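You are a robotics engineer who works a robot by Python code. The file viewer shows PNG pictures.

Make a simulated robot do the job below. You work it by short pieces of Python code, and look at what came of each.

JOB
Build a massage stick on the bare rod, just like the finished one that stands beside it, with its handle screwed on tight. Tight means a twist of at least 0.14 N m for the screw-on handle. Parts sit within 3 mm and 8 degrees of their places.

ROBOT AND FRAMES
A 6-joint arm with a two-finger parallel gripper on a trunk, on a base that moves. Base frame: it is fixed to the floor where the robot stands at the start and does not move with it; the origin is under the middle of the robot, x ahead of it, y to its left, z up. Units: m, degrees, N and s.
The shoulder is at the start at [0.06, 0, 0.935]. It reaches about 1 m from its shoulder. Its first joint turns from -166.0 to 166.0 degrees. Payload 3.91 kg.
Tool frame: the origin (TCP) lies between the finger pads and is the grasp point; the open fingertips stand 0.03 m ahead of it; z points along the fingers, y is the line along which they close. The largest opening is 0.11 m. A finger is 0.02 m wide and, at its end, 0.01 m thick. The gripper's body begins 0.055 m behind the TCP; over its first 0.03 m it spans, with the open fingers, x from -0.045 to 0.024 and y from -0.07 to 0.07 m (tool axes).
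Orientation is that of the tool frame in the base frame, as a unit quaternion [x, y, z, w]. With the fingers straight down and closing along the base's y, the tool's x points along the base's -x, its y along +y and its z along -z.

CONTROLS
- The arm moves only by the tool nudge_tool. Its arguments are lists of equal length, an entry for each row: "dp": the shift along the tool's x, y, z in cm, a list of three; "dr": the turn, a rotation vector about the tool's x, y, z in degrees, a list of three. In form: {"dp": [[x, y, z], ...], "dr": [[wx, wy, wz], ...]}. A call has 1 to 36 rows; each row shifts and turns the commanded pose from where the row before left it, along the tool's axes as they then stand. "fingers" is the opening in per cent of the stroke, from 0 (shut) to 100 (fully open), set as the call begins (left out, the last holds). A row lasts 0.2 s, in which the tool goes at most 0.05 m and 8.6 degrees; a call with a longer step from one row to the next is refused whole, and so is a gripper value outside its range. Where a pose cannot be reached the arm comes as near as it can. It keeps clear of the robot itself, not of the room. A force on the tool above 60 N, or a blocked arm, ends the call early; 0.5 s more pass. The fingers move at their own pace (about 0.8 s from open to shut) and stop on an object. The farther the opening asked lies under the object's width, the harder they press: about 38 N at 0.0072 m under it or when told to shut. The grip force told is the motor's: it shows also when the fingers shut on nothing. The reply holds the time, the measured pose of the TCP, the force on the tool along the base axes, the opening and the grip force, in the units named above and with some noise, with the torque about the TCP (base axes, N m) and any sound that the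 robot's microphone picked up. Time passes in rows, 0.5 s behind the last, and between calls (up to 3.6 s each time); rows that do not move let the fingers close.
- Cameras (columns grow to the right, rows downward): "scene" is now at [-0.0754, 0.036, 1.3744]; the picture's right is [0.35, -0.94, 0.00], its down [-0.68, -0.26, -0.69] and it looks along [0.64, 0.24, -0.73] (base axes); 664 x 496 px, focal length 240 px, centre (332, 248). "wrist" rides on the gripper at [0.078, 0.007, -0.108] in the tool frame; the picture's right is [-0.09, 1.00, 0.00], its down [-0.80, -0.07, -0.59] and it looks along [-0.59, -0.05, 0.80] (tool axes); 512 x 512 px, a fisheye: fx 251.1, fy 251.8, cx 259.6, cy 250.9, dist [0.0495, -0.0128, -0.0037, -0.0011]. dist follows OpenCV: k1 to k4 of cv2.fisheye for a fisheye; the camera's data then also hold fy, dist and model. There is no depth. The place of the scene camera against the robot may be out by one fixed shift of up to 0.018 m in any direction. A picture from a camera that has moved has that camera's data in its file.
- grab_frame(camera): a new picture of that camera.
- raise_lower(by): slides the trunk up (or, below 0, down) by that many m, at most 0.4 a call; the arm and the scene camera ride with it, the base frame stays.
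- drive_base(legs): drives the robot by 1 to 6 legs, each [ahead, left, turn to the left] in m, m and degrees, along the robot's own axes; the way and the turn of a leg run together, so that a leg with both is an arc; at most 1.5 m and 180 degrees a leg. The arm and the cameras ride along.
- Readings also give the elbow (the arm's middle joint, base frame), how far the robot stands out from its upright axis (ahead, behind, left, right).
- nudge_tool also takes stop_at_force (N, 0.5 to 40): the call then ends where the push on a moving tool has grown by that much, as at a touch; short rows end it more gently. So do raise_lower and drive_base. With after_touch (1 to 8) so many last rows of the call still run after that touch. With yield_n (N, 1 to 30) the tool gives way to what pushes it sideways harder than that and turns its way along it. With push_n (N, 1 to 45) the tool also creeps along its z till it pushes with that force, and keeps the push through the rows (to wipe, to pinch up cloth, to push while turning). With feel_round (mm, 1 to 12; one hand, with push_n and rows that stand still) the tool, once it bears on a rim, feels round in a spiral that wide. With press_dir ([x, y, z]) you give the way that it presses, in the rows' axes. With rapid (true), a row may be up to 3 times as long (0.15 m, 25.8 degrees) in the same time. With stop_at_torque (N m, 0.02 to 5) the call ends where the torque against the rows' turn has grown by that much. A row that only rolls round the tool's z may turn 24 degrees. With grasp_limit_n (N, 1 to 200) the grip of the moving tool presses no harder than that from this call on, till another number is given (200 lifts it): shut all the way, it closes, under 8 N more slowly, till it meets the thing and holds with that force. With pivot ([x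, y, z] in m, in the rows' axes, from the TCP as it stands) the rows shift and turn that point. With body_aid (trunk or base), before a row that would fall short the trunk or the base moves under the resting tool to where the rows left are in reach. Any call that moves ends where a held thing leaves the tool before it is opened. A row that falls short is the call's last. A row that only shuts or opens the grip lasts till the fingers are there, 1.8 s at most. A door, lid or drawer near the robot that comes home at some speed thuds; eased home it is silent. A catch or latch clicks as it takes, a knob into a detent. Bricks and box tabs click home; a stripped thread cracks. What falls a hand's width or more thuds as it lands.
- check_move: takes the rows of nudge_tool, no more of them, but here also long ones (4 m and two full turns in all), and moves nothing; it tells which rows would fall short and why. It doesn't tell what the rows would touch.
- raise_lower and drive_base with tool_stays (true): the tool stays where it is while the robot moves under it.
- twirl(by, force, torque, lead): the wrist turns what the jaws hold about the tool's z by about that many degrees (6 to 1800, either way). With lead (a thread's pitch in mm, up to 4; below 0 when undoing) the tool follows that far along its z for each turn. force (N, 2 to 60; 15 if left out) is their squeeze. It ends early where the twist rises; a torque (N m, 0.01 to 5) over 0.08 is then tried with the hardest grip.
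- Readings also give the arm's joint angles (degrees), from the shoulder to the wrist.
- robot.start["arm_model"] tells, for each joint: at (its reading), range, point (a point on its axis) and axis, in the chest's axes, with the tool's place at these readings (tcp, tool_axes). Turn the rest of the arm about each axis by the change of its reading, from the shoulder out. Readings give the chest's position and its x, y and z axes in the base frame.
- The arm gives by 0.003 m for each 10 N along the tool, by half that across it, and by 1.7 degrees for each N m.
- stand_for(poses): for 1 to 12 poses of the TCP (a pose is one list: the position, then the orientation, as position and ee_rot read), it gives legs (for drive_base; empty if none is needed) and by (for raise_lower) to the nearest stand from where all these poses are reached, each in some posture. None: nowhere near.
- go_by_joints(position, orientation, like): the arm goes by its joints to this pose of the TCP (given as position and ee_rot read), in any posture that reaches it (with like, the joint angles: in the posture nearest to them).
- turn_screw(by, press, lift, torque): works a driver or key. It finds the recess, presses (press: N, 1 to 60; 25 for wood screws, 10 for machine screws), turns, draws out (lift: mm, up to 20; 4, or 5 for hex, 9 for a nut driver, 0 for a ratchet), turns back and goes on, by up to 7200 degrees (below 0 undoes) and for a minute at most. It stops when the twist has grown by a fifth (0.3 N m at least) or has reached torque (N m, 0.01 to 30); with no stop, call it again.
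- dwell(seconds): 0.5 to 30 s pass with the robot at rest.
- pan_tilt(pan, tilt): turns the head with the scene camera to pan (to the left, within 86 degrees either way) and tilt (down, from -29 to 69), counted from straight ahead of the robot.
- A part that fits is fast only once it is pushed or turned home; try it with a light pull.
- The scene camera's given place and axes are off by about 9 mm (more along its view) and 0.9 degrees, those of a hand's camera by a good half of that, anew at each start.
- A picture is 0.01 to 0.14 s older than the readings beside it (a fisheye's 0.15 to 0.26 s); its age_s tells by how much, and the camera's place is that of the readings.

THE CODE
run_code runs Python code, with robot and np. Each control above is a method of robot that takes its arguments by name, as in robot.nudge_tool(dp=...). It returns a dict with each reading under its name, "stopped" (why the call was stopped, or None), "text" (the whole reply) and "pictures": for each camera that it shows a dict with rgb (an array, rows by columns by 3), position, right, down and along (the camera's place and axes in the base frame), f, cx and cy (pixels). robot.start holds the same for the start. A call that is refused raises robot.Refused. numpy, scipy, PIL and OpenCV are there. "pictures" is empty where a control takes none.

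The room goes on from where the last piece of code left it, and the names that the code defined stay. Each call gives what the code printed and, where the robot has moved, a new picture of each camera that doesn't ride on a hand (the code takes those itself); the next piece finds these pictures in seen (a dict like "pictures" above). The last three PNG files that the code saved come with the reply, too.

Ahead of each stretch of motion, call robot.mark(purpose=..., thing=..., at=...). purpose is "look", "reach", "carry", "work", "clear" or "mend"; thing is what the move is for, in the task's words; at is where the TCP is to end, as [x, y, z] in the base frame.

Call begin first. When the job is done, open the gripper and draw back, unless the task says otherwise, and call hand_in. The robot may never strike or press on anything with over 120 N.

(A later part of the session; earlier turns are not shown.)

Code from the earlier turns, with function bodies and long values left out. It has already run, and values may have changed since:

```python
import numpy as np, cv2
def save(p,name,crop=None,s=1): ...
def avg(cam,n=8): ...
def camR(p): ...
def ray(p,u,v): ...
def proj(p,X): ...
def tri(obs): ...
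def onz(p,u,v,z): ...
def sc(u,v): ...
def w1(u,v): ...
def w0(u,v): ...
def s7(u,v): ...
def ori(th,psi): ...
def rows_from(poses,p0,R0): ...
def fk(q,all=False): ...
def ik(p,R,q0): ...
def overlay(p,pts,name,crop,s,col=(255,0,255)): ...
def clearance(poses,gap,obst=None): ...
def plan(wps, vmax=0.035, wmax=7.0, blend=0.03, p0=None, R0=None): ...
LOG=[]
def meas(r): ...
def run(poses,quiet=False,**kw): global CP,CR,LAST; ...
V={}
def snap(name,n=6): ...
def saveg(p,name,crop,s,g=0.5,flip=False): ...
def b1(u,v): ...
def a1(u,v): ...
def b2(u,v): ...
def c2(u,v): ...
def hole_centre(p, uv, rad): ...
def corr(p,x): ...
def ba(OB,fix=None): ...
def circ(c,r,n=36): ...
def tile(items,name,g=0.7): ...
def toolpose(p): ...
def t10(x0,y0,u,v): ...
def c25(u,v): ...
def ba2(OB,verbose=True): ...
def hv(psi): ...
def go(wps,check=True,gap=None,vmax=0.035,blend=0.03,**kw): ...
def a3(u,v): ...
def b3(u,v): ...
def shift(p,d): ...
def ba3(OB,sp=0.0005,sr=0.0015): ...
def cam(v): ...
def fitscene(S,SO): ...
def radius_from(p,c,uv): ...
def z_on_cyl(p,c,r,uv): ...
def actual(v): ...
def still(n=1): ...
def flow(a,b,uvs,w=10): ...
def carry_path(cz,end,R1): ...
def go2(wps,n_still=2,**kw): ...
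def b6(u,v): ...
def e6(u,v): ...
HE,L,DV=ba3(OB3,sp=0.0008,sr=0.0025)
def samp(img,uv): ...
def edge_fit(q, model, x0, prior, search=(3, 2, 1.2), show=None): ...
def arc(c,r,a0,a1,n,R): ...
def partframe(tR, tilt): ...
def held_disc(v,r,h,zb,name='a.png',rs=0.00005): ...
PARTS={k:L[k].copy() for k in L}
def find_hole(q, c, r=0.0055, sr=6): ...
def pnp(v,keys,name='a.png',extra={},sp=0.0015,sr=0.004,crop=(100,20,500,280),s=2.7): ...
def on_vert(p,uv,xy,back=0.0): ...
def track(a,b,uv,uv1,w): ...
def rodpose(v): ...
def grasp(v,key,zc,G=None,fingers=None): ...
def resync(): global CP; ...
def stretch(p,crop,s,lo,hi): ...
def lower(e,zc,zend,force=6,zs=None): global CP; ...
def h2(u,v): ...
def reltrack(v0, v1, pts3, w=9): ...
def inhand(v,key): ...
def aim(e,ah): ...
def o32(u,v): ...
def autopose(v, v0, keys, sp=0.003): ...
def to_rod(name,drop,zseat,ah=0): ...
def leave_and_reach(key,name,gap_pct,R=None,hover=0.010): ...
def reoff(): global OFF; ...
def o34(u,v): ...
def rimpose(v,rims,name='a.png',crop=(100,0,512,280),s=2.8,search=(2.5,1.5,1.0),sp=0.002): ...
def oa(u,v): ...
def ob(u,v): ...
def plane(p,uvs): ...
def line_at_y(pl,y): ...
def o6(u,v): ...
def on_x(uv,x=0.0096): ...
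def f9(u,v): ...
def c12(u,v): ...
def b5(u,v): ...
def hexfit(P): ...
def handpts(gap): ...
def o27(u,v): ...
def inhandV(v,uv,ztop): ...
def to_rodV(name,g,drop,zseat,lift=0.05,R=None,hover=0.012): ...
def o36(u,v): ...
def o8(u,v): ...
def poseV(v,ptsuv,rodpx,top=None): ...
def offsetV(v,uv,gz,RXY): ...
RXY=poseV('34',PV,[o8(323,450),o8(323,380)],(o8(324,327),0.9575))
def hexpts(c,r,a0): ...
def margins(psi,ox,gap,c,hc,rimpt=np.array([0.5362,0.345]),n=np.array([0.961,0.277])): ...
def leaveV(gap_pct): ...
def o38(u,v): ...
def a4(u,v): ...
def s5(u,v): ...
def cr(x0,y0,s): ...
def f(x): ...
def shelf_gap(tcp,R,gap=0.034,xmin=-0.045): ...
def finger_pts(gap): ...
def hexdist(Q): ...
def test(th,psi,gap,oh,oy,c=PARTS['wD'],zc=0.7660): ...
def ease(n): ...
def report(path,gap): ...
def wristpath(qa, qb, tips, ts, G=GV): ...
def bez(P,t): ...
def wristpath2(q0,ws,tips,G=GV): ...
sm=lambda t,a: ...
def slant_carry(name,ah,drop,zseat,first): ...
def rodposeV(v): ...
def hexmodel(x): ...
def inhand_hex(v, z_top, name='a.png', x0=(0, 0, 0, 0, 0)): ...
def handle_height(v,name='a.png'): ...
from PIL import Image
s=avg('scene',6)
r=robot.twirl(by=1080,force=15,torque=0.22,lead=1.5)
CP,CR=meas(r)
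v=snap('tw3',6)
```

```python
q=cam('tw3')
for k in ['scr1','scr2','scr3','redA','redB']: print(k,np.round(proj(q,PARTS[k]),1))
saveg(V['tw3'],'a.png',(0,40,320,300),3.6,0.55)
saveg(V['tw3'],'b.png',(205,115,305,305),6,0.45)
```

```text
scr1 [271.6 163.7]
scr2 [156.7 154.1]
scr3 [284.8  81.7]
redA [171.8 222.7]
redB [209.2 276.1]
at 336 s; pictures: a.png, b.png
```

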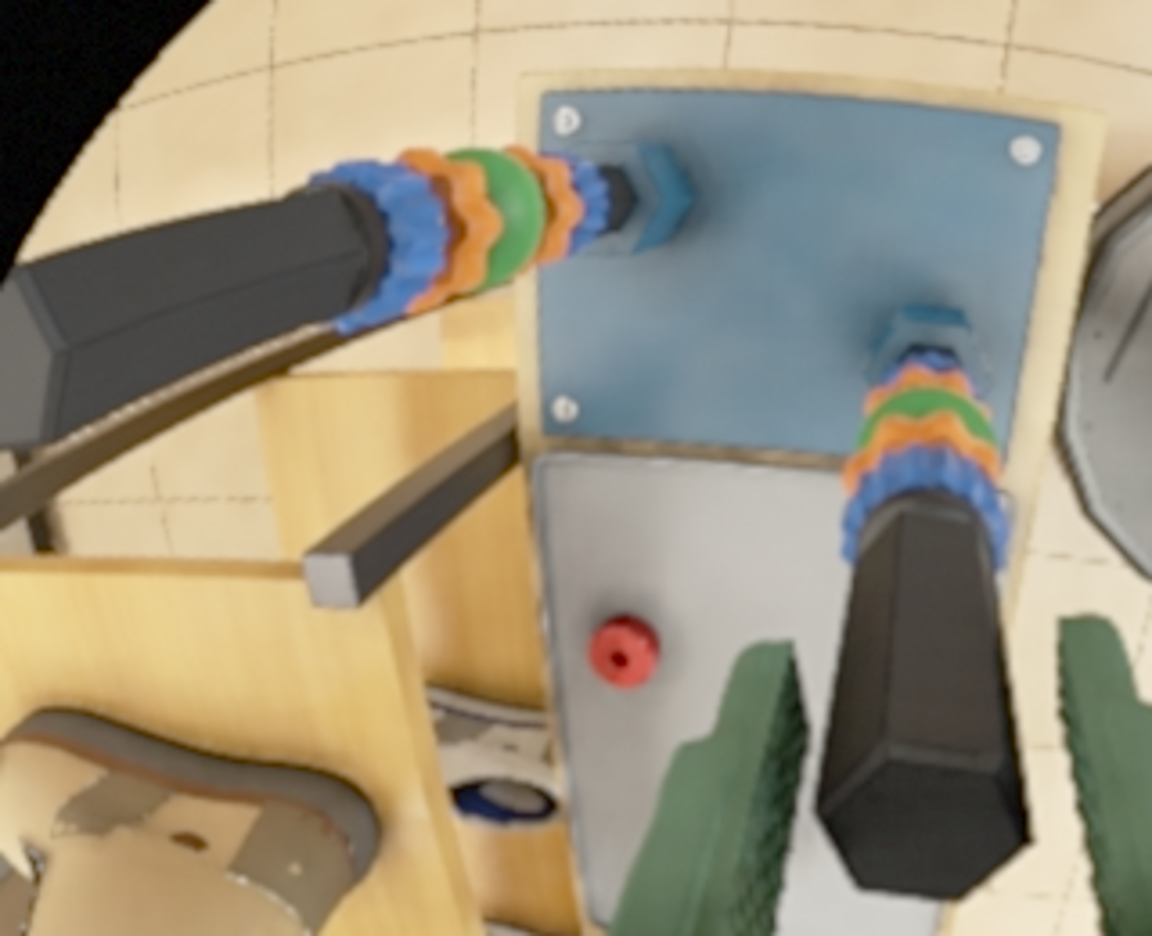

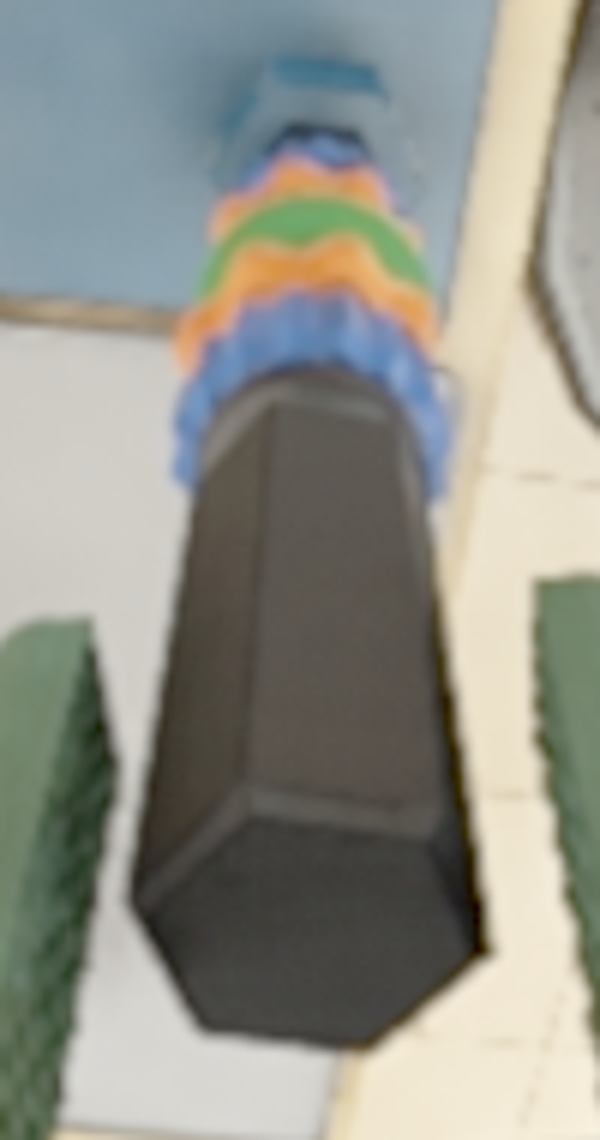

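```python
def hexfit(v,a_deg,xy=RXY,z0=1.098,edges=(1,2,3),sides=(),name='a.png',crop=(215,160,300,300),s=7):
    q=cam(v)
    def model(x):
        a=np.radians(a_deg)+x[3]+np.pi/3*np.arange(7);vv=np.array(xy)+x[:2]+0.016*np.c_[np.cos(a),np.sin(a)];seg=lambda p_,q_,n=12,k=2:np.linspace(p_,q_,n)[k:-k]
        return [seg(np.r_[vv[i],x[2]],np.r_[vv[i+1],x[2]]) for i in edges]+[seg(np.r_[vv[i],x[2]-0.055],np.r_[vv[i],x[2]-0.004],16,1) for i in sides]
    x,sd,rms=edge_fit(q,model,[0,0,z0,0],[.0003,.0003,.004,.2],search=(4,2,1.2),show=(name,crop,s))
    print(v,'top',round(x[2],4),'xy',np.round(x[:2]*1000,2),'ang',round(a_deg+np.degrees(x[3]),1),'rms',round(rms,2),np.round(sd,4));return x
pnp('tw3',[],extra={'scr2':(565/3.6-.5,409/3.6+40-.5),'scr3':(1025/3.6-.5,150/3.6+40-.5),'redA':(620/3.6-.5,658/3.6+40-.5)})
tp,tR=actual('tw3');a0=np.degrees(np.arctan2(tR[1,0],tR[0,0]));print(tp,a0)
tp2,tR2=actual('56');a02=np.degrees(np.arctan2(tR2[1,0],tR2[0,0]));print(tp2,a02)
q=cam('tw3')
for d in (-22,22):
    a=np.radians(a0+d)+np.pi/3*np.arange(6)
    print(d,np.round(proj(q,np.c_[RXY+0.016*np.c_[np.cos(a),np.sin(a)],np.full(6,1.098)]),1).tolist())
print([(round(u/6+205-.5,1),round(v/6+115-.5,1)) for u,v in [(130,900),(200,1030),(370,1050),(492,952),(440,810),(250,790)]])
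```

```text
pose fix [-0.5  0.4  0.7] [ 0.05  0.05 -0.04] {'scr2': [-0.0, 0.4], 'scr3': [0.1, -0.1], 'redA': [-0.1, -0.2]}
corner minus commanded corner mm [-3.3 -0.5  0.4] rot [-0.01  0.04 -0.21]
[0.42155315 0.04049423 1.08967388] -61.70540844851736
[0.42229986 0.04044301 1.09052487] 49.488062088285794
-22 [[267.0, 240.6], [234.4, 247.3], [227.5, 271.7], [249.4, 287.7], [278.2, 282.5], [288.7, 259.9]]
22 [[241.7, 242.8], [225.9, 265.0], [241.8, 285.3], [271.3, 286.0], [288.9, 266.8], [275.5, 243.8]]
[(226.2, 264.5), (237.8, 286.2), (266.2, 289.5), (286.5, 273.2), (277.8, 249.5), (246.2, 246.2)]
at 336 s; pictures: none, as the robot has not moved
```

```python
x=hexfit('tw3',a0+28,z0=1.097,edges=(0,1,2,3),sides=(1,4),name='a.png')
print('before'); handle_height('56','b.png')
# model's handle: fit from this picture, xy from earlier measurement
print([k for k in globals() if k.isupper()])
```

```text
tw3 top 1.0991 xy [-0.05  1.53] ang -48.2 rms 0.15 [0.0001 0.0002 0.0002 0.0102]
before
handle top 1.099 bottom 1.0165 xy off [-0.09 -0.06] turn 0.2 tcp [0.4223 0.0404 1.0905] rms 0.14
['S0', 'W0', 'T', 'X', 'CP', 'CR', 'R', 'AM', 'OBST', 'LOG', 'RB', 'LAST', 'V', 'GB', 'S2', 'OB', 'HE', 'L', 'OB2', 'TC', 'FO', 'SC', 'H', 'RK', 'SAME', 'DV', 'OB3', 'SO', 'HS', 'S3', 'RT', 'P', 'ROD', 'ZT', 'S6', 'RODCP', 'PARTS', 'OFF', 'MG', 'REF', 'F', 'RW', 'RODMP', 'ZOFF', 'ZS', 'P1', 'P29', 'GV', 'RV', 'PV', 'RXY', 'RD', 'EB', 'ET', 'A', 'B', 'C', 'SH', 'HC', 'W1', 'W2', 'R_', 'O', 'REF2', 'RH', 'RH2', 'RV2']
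at 336 s; pictures: a.png, b.png
```

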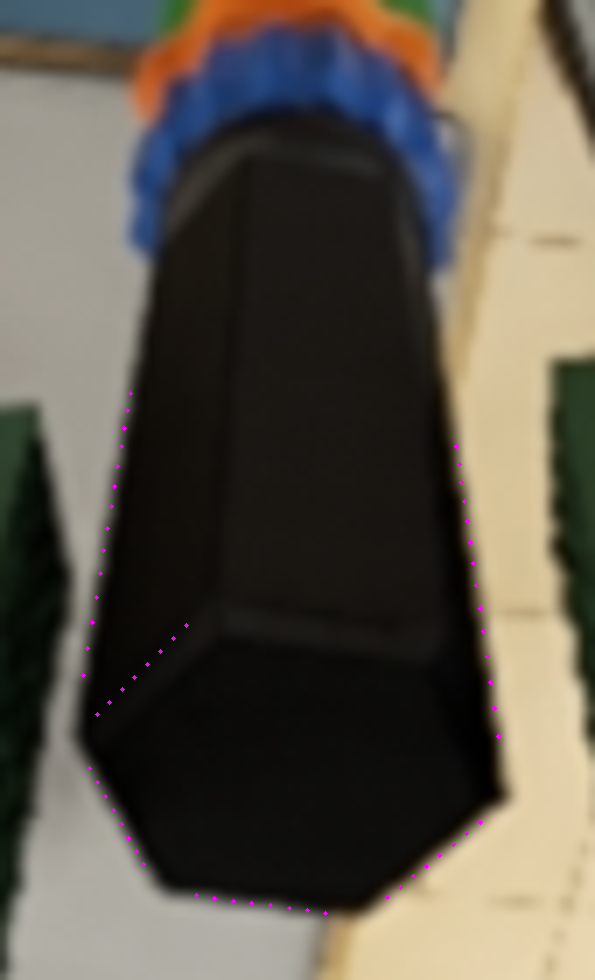

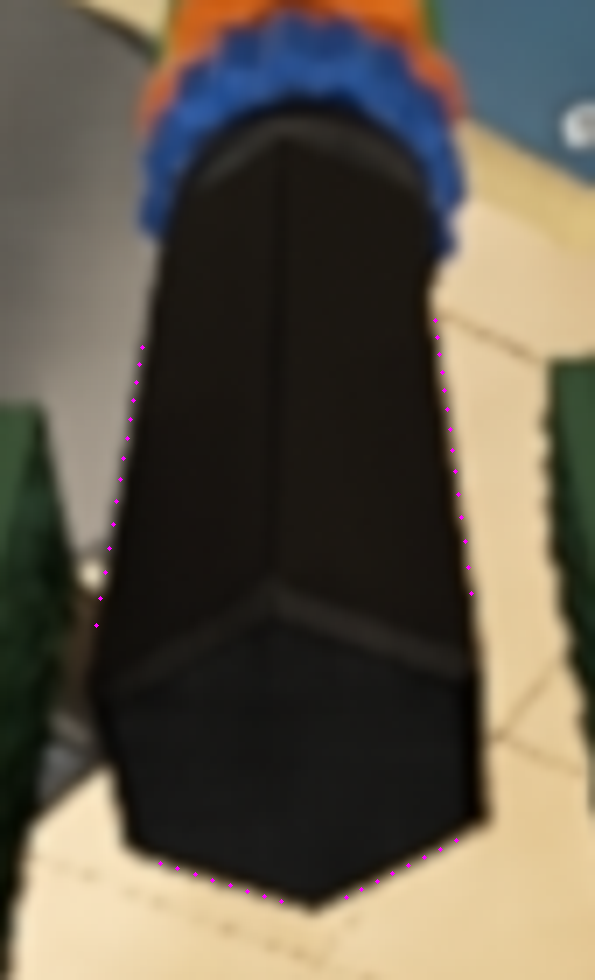

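```python
goal=np.array([0.385,-0.04,1.20])
robot.mark(purpose='clear',thing='screw-on handle',at=goal.tolist())
r=go2([(CP+np.array([0,0,0.085]),CR),(goal,CR)],n_still=3,vmax=0.03,blend=0.02,fingers=100,gap=0.11)
v=snap('final',8)
Image.fromarray(np.clip(v['rgb'],0,255).astype(np.uint8)).resize((1024,1024),Image.LANCZOS).save('w.png')
```

```text
12 {}
t 339.7 pos [ 0.3853 -0.0419  1.1999] err mm [ 0.3 -1.9 -0.1] rot err [-0.  0.  0.] F [0.3, 0.2, -0.7] M [0.02, -0.01, 0.02] gap 0.1101 0.1 stopped None
at 340 s; pictures: scene, w.png
```

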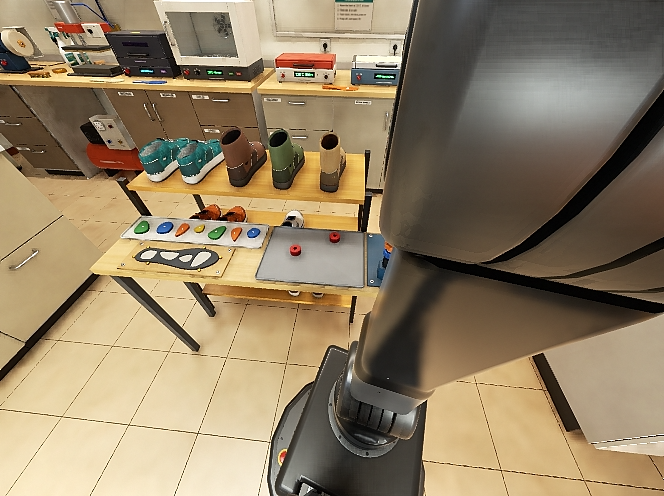

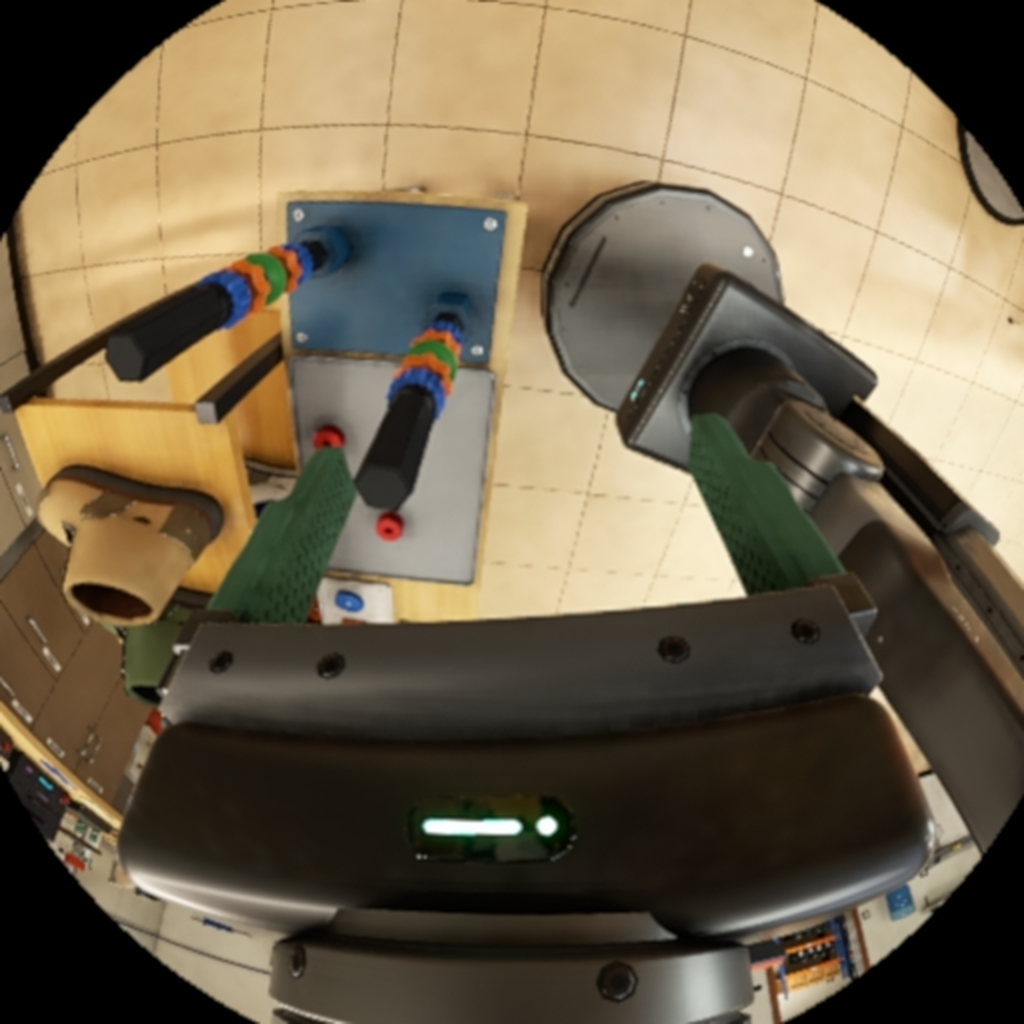

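```python
v=snap('final',12)
saveg(V['final'],'c.png',(40,90,260,280),5,0.6)
pnp('final',[],extra={'scr2':h2(301,338),'scr3':h2(490,224),'scr1':h2(477,351),'redB':h2(390,530)})
q=cam('final')
def sil_fit(q,xy,z0,a0,name,crop):
    best=None
    for a_ in np.arange(0,60,10):
        def verts(x):
            a=np.radians(a_)+x[3]+np.pi/3*np.arange(7);return np.array(xy)+x[:2]+0.016*np.c_[np.cos(a),np.sin(a)]
        vv=verts(np.zeros(4));c=np.array(q['position'])[:2]
        face=[((vv[i]+vv[i+1])/2-xy)@(c-(vv[i]+vv[i+1])/2)>0 for i in range(6)]
        ed=[i for i in range(6) if not face[i]];sd_=[i for i in range(6) if face[i]!=face[i-1]]
        def model(x):
            vv=verts(x);seg=lambda p_,q_,n=10,k=2:np.linspace(p_,q_,n)[k:-k]
            return [seg(np.r_[vv[i],x[2]],np.r_[vv[i+1],x[2]]) for i in ed]+[seg(np.r_[vv[i],x[2]-0.06],np.r_[vv[i],x[2]-0.004],16,1) for i in sd_]
        x,sd,rms=edge_fit(q,model,[0,0,z0,0],[.001,.001,.005,.15],search=(4,2,1.2))
        if best is None or rms<best[0]: best=(rms,x,sd,a_,np.vstack(model(x)))
    overlay(q,best[4],name,crop,9);print('top',round(best[1][2],4),'xy',np.round(xy+best[1][:2],4),'ang',round(best[3]+np.degrees(best[1][3]),1),'rms',round(best[0],2),np.round(best[2],4))
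sil_fit(q,np.array(RXY),1.099,0,'a.png',(165,170,245,265))
sil_fit(q,np.array([0.572,0.016]),1.099,0,'b.png',(40,120,140,205))
```

```text
pose fix [-0.2 -0.6 -0.1] [-0.01  0.08 -0.24] {'scr2': [0.4, 0.1], 'scr3': [0.1, -0.0], 'scr1': [-0.1, -0.2], 'redB': [-0.6, 0.1]}
corner minus commanded corner mm [-2.3 -0.3 -0.4] rot [-0.    0.03 -0.38]
top 1.1062 xy [0.4225 0.0352] ang 19.7 rms 0.18 [0.0001 0.0005 0.0006 0.0123]
top 1.0968 xy [0.5758 0.0165] ang 15.9 rms 0.15 [0.0011 0.001  0.0014 0.0325]
at 340 s; pictures: c.png, a.png, b.png
```

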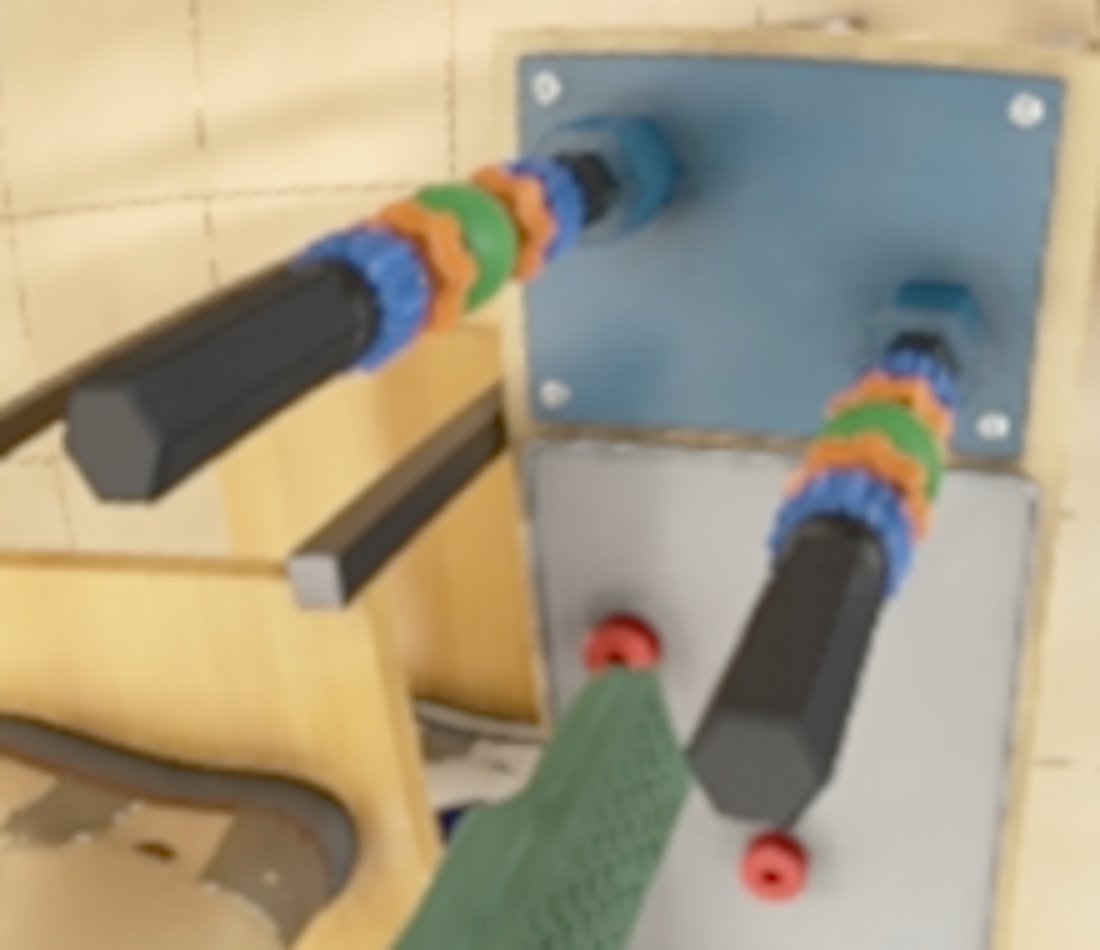

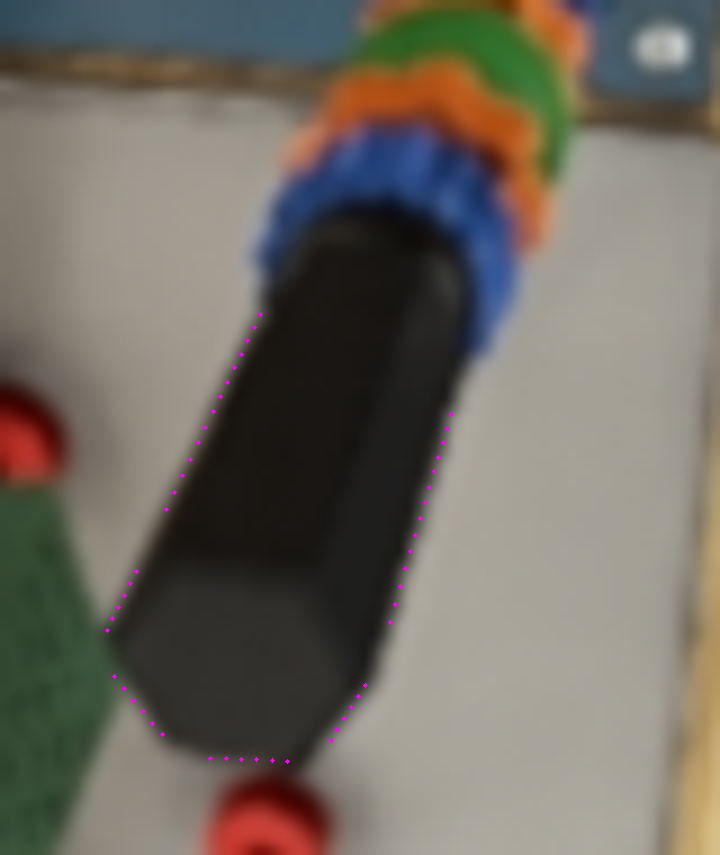

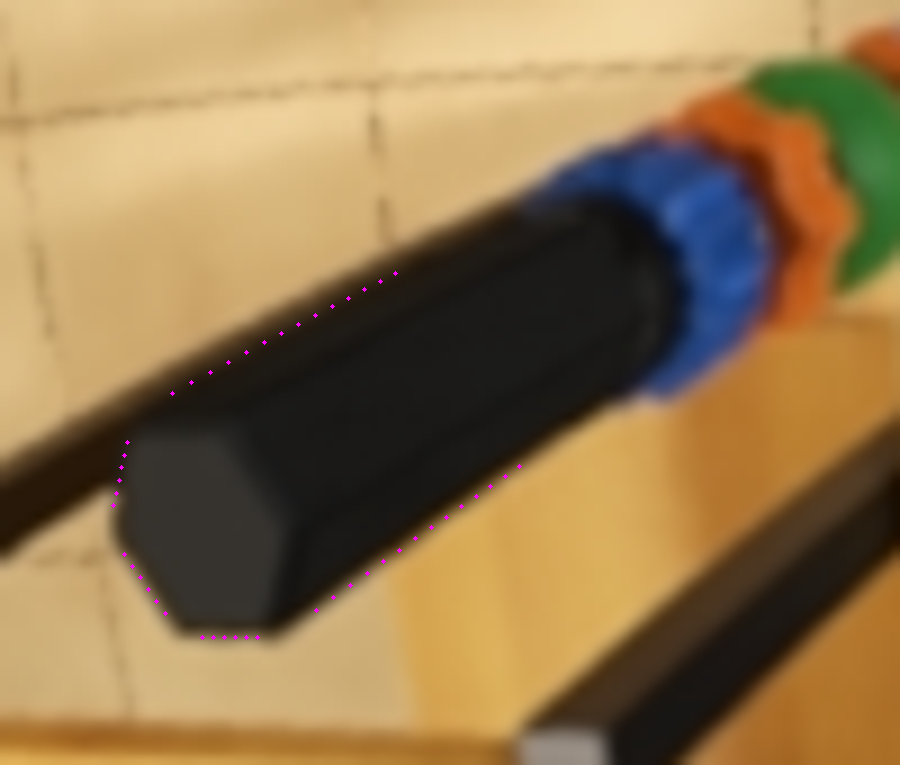

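```python
from scipy.optimize import least_squares
def px(u,v_): return np.array([u/5+40-.5,v_/5+90-.5])
# built stick: centre of the top face, axis known
t1=px(757,768); t2=px(115,440)
s=least_squares(lambda z:proj(q,np.r_[RXY,z[0]])-t1,[1.1]);print('built top',s.x,s.fun)
for xy in [(0.572,0.016),(0.574,0.016),(0.5758,0.0165)]:
    s=least_squares(lambda z:proj(q,np.r_[xy,z[0]])-t2,[1.1]);print('model top',xy,s.x,s.fun)
# model axis by two views (top face centre in the last two wrist pictures + the view before)
def topc(vn,guess_xy,z):
    return proj(cam(vn),np.r_[guess_xy,z])
pts=[]
for xy in (RXY,np.array([0.574,0.016])):
    for z in (0.8,):
        pass
# plate symmetry: model rod is the mirror of the bare rod in the plate's frame
a=np.array(PARTS['scr1'][:2]);ex=PARTS['scr2'][:2]-a;Lx=np.linalg.norm(ex);ex/=Lx;ey=PARTS['scr3'][:2]-a;Ly=np.linalg.norm(ey);ey/=Ly
print(Lx,Ly,(RXY-a)@ex,(RXY-a)@ey,(np.array([0.574,0.016])-a)@ex,(np.array([0.574,0.016])-a)@ey)
# overlay rings of both sticks at the same heights
def ring(xy,z,r,n=40): 
    t=np.linspace(0,2*np.pi,n,endpoint=False);return np.c_[xy[0]+r*np.cos(t),xy[1]+r*np.sin(t),np.full(n,z)]
M=np.array([0.574,0.016])
P_=np.vstack([ring(c,z,r_) for c in (RXY,M) for z,r_ in [(1.099,0.015),(1.0165,0.015)]])
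qq=dict(q);qq['rgb']=(np.clip(np.asarray(q['rgb'],float)/255,0,1)**0.55*255)
overlay(qq,P_,'a.png',(40,100,250,270),5.5)
```

```text
built top [1.10027697] [0.75390423 0.27647976]
model top (0.572, 0.016) [1.09905673] [1.29683093 1.93635051]
model top (0.574, 0.016) [1.09766258] [0.62743821 0.94675321]
model top (0.5758, 0.0165) [1.09603567] [0.23928219 0.36329888]
0.20292696570002622 0.13903028058591246 0.029064881173028856 0.04017891892653613 0.1695790864421789 0.10336816740462038
at 340 s; pictures: a.png
```

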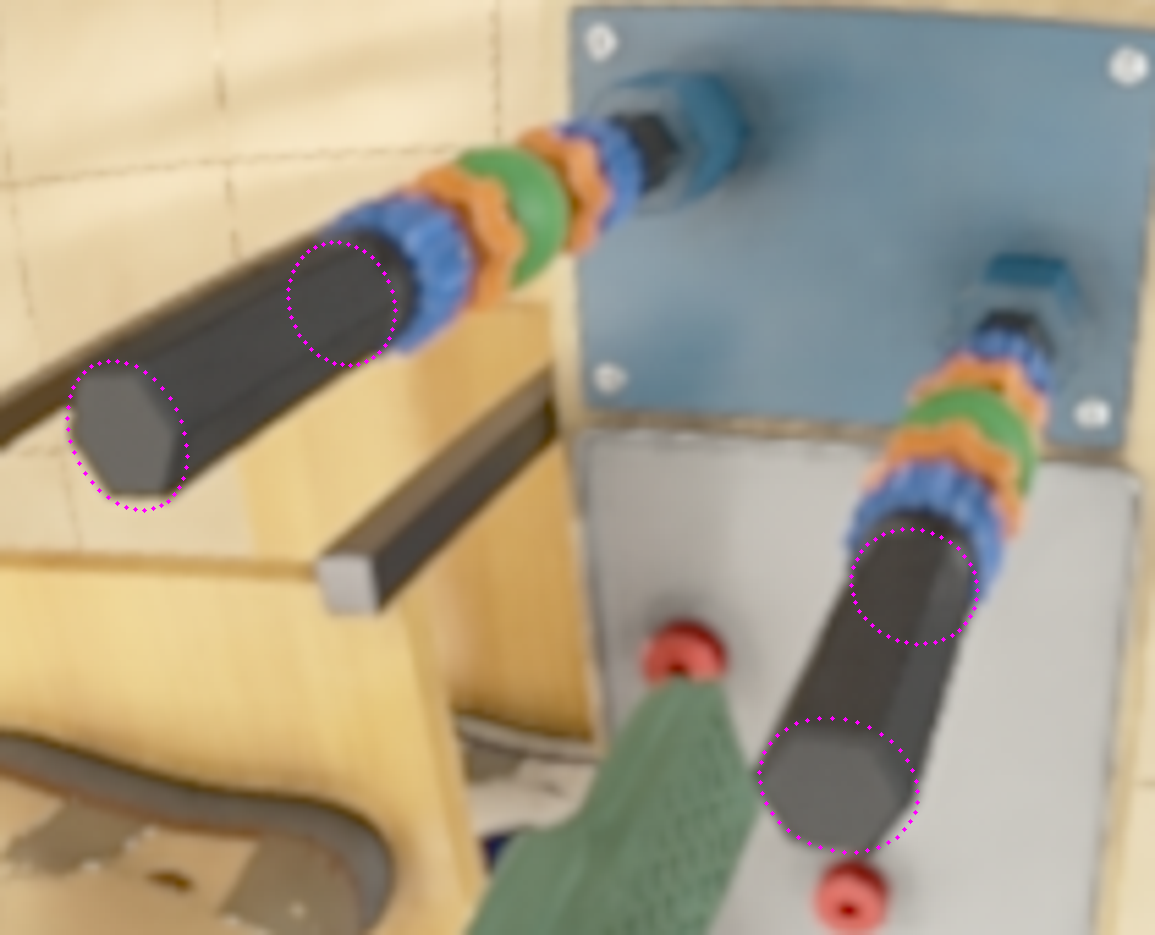

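```python
Mx=np.array([0.574,0.016,1.098]);cands=[]
for k in V:
    try:
        q_=cam(k);uv=proj(q_,Mx);d=Mx-np.array(q_['position']);dist=np.linalg.norm(d)
        ang=np.degrees(np.arccos(d@np.array(q_['along'])/dist))
        if ang<60 and 15<uv[0]<497 and 15<uv[1]<300 and q_['position'][2]>1.13: cands.append((k,uv,dist,ang,k in DV));print(k,np.round(uv),round(dist,3),round(ang),k in DV,np.round(q_['position'],3))
    except Exception as e: print(k,e)
tiles=[]
for k,uv,_,_,_ in cands[:20]:
    a=(np.clip(np.asarray(V[k]['rgb'],float)/255,0,1)**0.5*255).astype(np.uint8);u,w=int(round(uv[0])),int(round(uv[1]))
    t=np.array(Image.fromarray(a).crop((u-30,w-30,u+30,w+30)).resize((300,300),Image.BICUBIC));q_=cam(k)
    aa=np.radians(15)+np.pi/3*np.arange(6)
    for X_ in np.c_[Mx[:2]+0.016*np.c_[np.cos(aa),np.sin(aa)],np.full(6,Mx[2])]:
        p_=proj(q_,X_);cv2.circle(t,(int((p_[0]+.5-u+30)*5),int((p_[1]+.5-w+30)*5)),2,(255,0,255),-1)
    cv2.putText(t,str(k),(5,20),0,.7,(255,255,0),2);tiles.append(t)
while len(tiles)%4: tiles.append(np.zeros((300,300,3),np.uint8))
Image.fromarray(np.vstack([np.hstack(tiles[i:i+4]) for i in range(0,len(tiles),4)])).save('a.png')
```

```text
final [ 63. 179.] 0.294 47 True [ 0.414 -0.116  1.306]
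at 340 s; pictures: a.png
```

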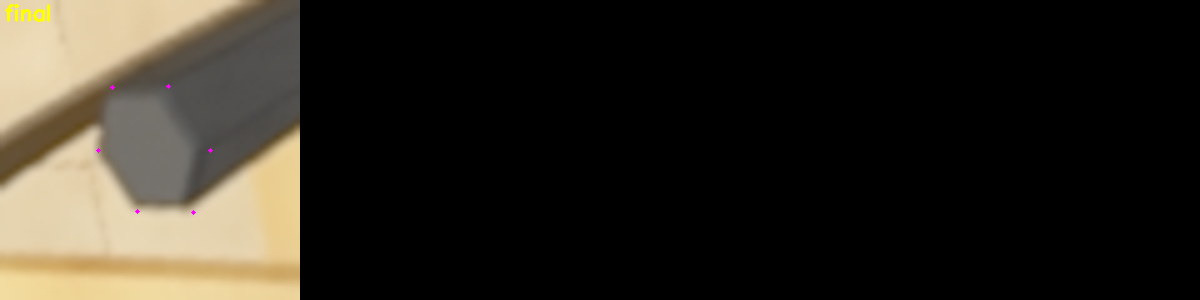

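```python
def side_pts(vn,x,z0=1.03,z1=1.085):
    q_=cam(vn);c=np.array(q_['position'])[:2];a=np.radians(15)+np.pi/3*np.arange(6);vv=x[:2]+0.016*np.c_[np.cos(a),np.sin(a)]
    d=vv-c;m=x[:2]-c;az=np.arctan2(m[0]*d[:,1]-m[1]*d[:,0],d@m)
    return [np.linspace(np.r_[vv[i],z0],np.r_[vv[i],z1],14) for i in (az.argmin(),az.argmax())]
x=np.array([0.575,0.016])
for it in range(3):
    obs=[]
    for vn in ('56','tw3','final'):
        q_=cam(vn);img=np.asarray(q_['rgb'],float)
        for j,c in enumerate(side_pts(vn,x)):
            uv=proj(q_,c);t=np.gradient(uv,axis=0);t/=np.linalg.norm(t,axis=1)[:,None];n=np.c_[-t[:,1],t[:,0]];ds=np.arange(-3,3.01,.1)
            g=np.linalg.norm(samp(img,uv[:,None]+(ds+.6)[None,:,None]*n[:,None])-samp(img,uv[:,None]+(ds-.6)[None,:,None]*n[:,None]),axis=-1)
            gm=g.max(1);w=np.clip(g-.7*gm[:,None],0,None);d=(w*ds).sum(1)/np.maximum(w.sum(1),1e-6)
            obs.append((vn,j,uv+d[:,None]*n,n,(gm>45)*1.0))
            if it==2: print(vn,j,np.round(np.median(d),2),int((gm>45).sum()))
    s=least_squares(lambda x_:np.concatenate([((proj(cam(vn),side_pts(vn,x_)[j])-U)*n).sum(1)*w for vn,j,U,n,w in obs]),x,x_scale=.001,loss='soft_l1',f_scale=.3);x=s.x
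print('model axis',x)
s=least_squares(lambda z:proj(q,np.r_[x,z[0]])-t2,[1.1]);print('model top',s.x,s.fun)
```

```text
56 0 -0.2 14
56 1 0.67 14
tw3 0 -0.61 14
tw3 1 -0.51 14
final 0 2.56 14
final 1 0.74 14
model axis [0.57332503 0.01520325]
model top [1.09871405] [0.52938888 0.80004921]
at 340 s; pictures: none, as the robot has not moved
```

Request:
hand_in()

```text
Handed in.
```

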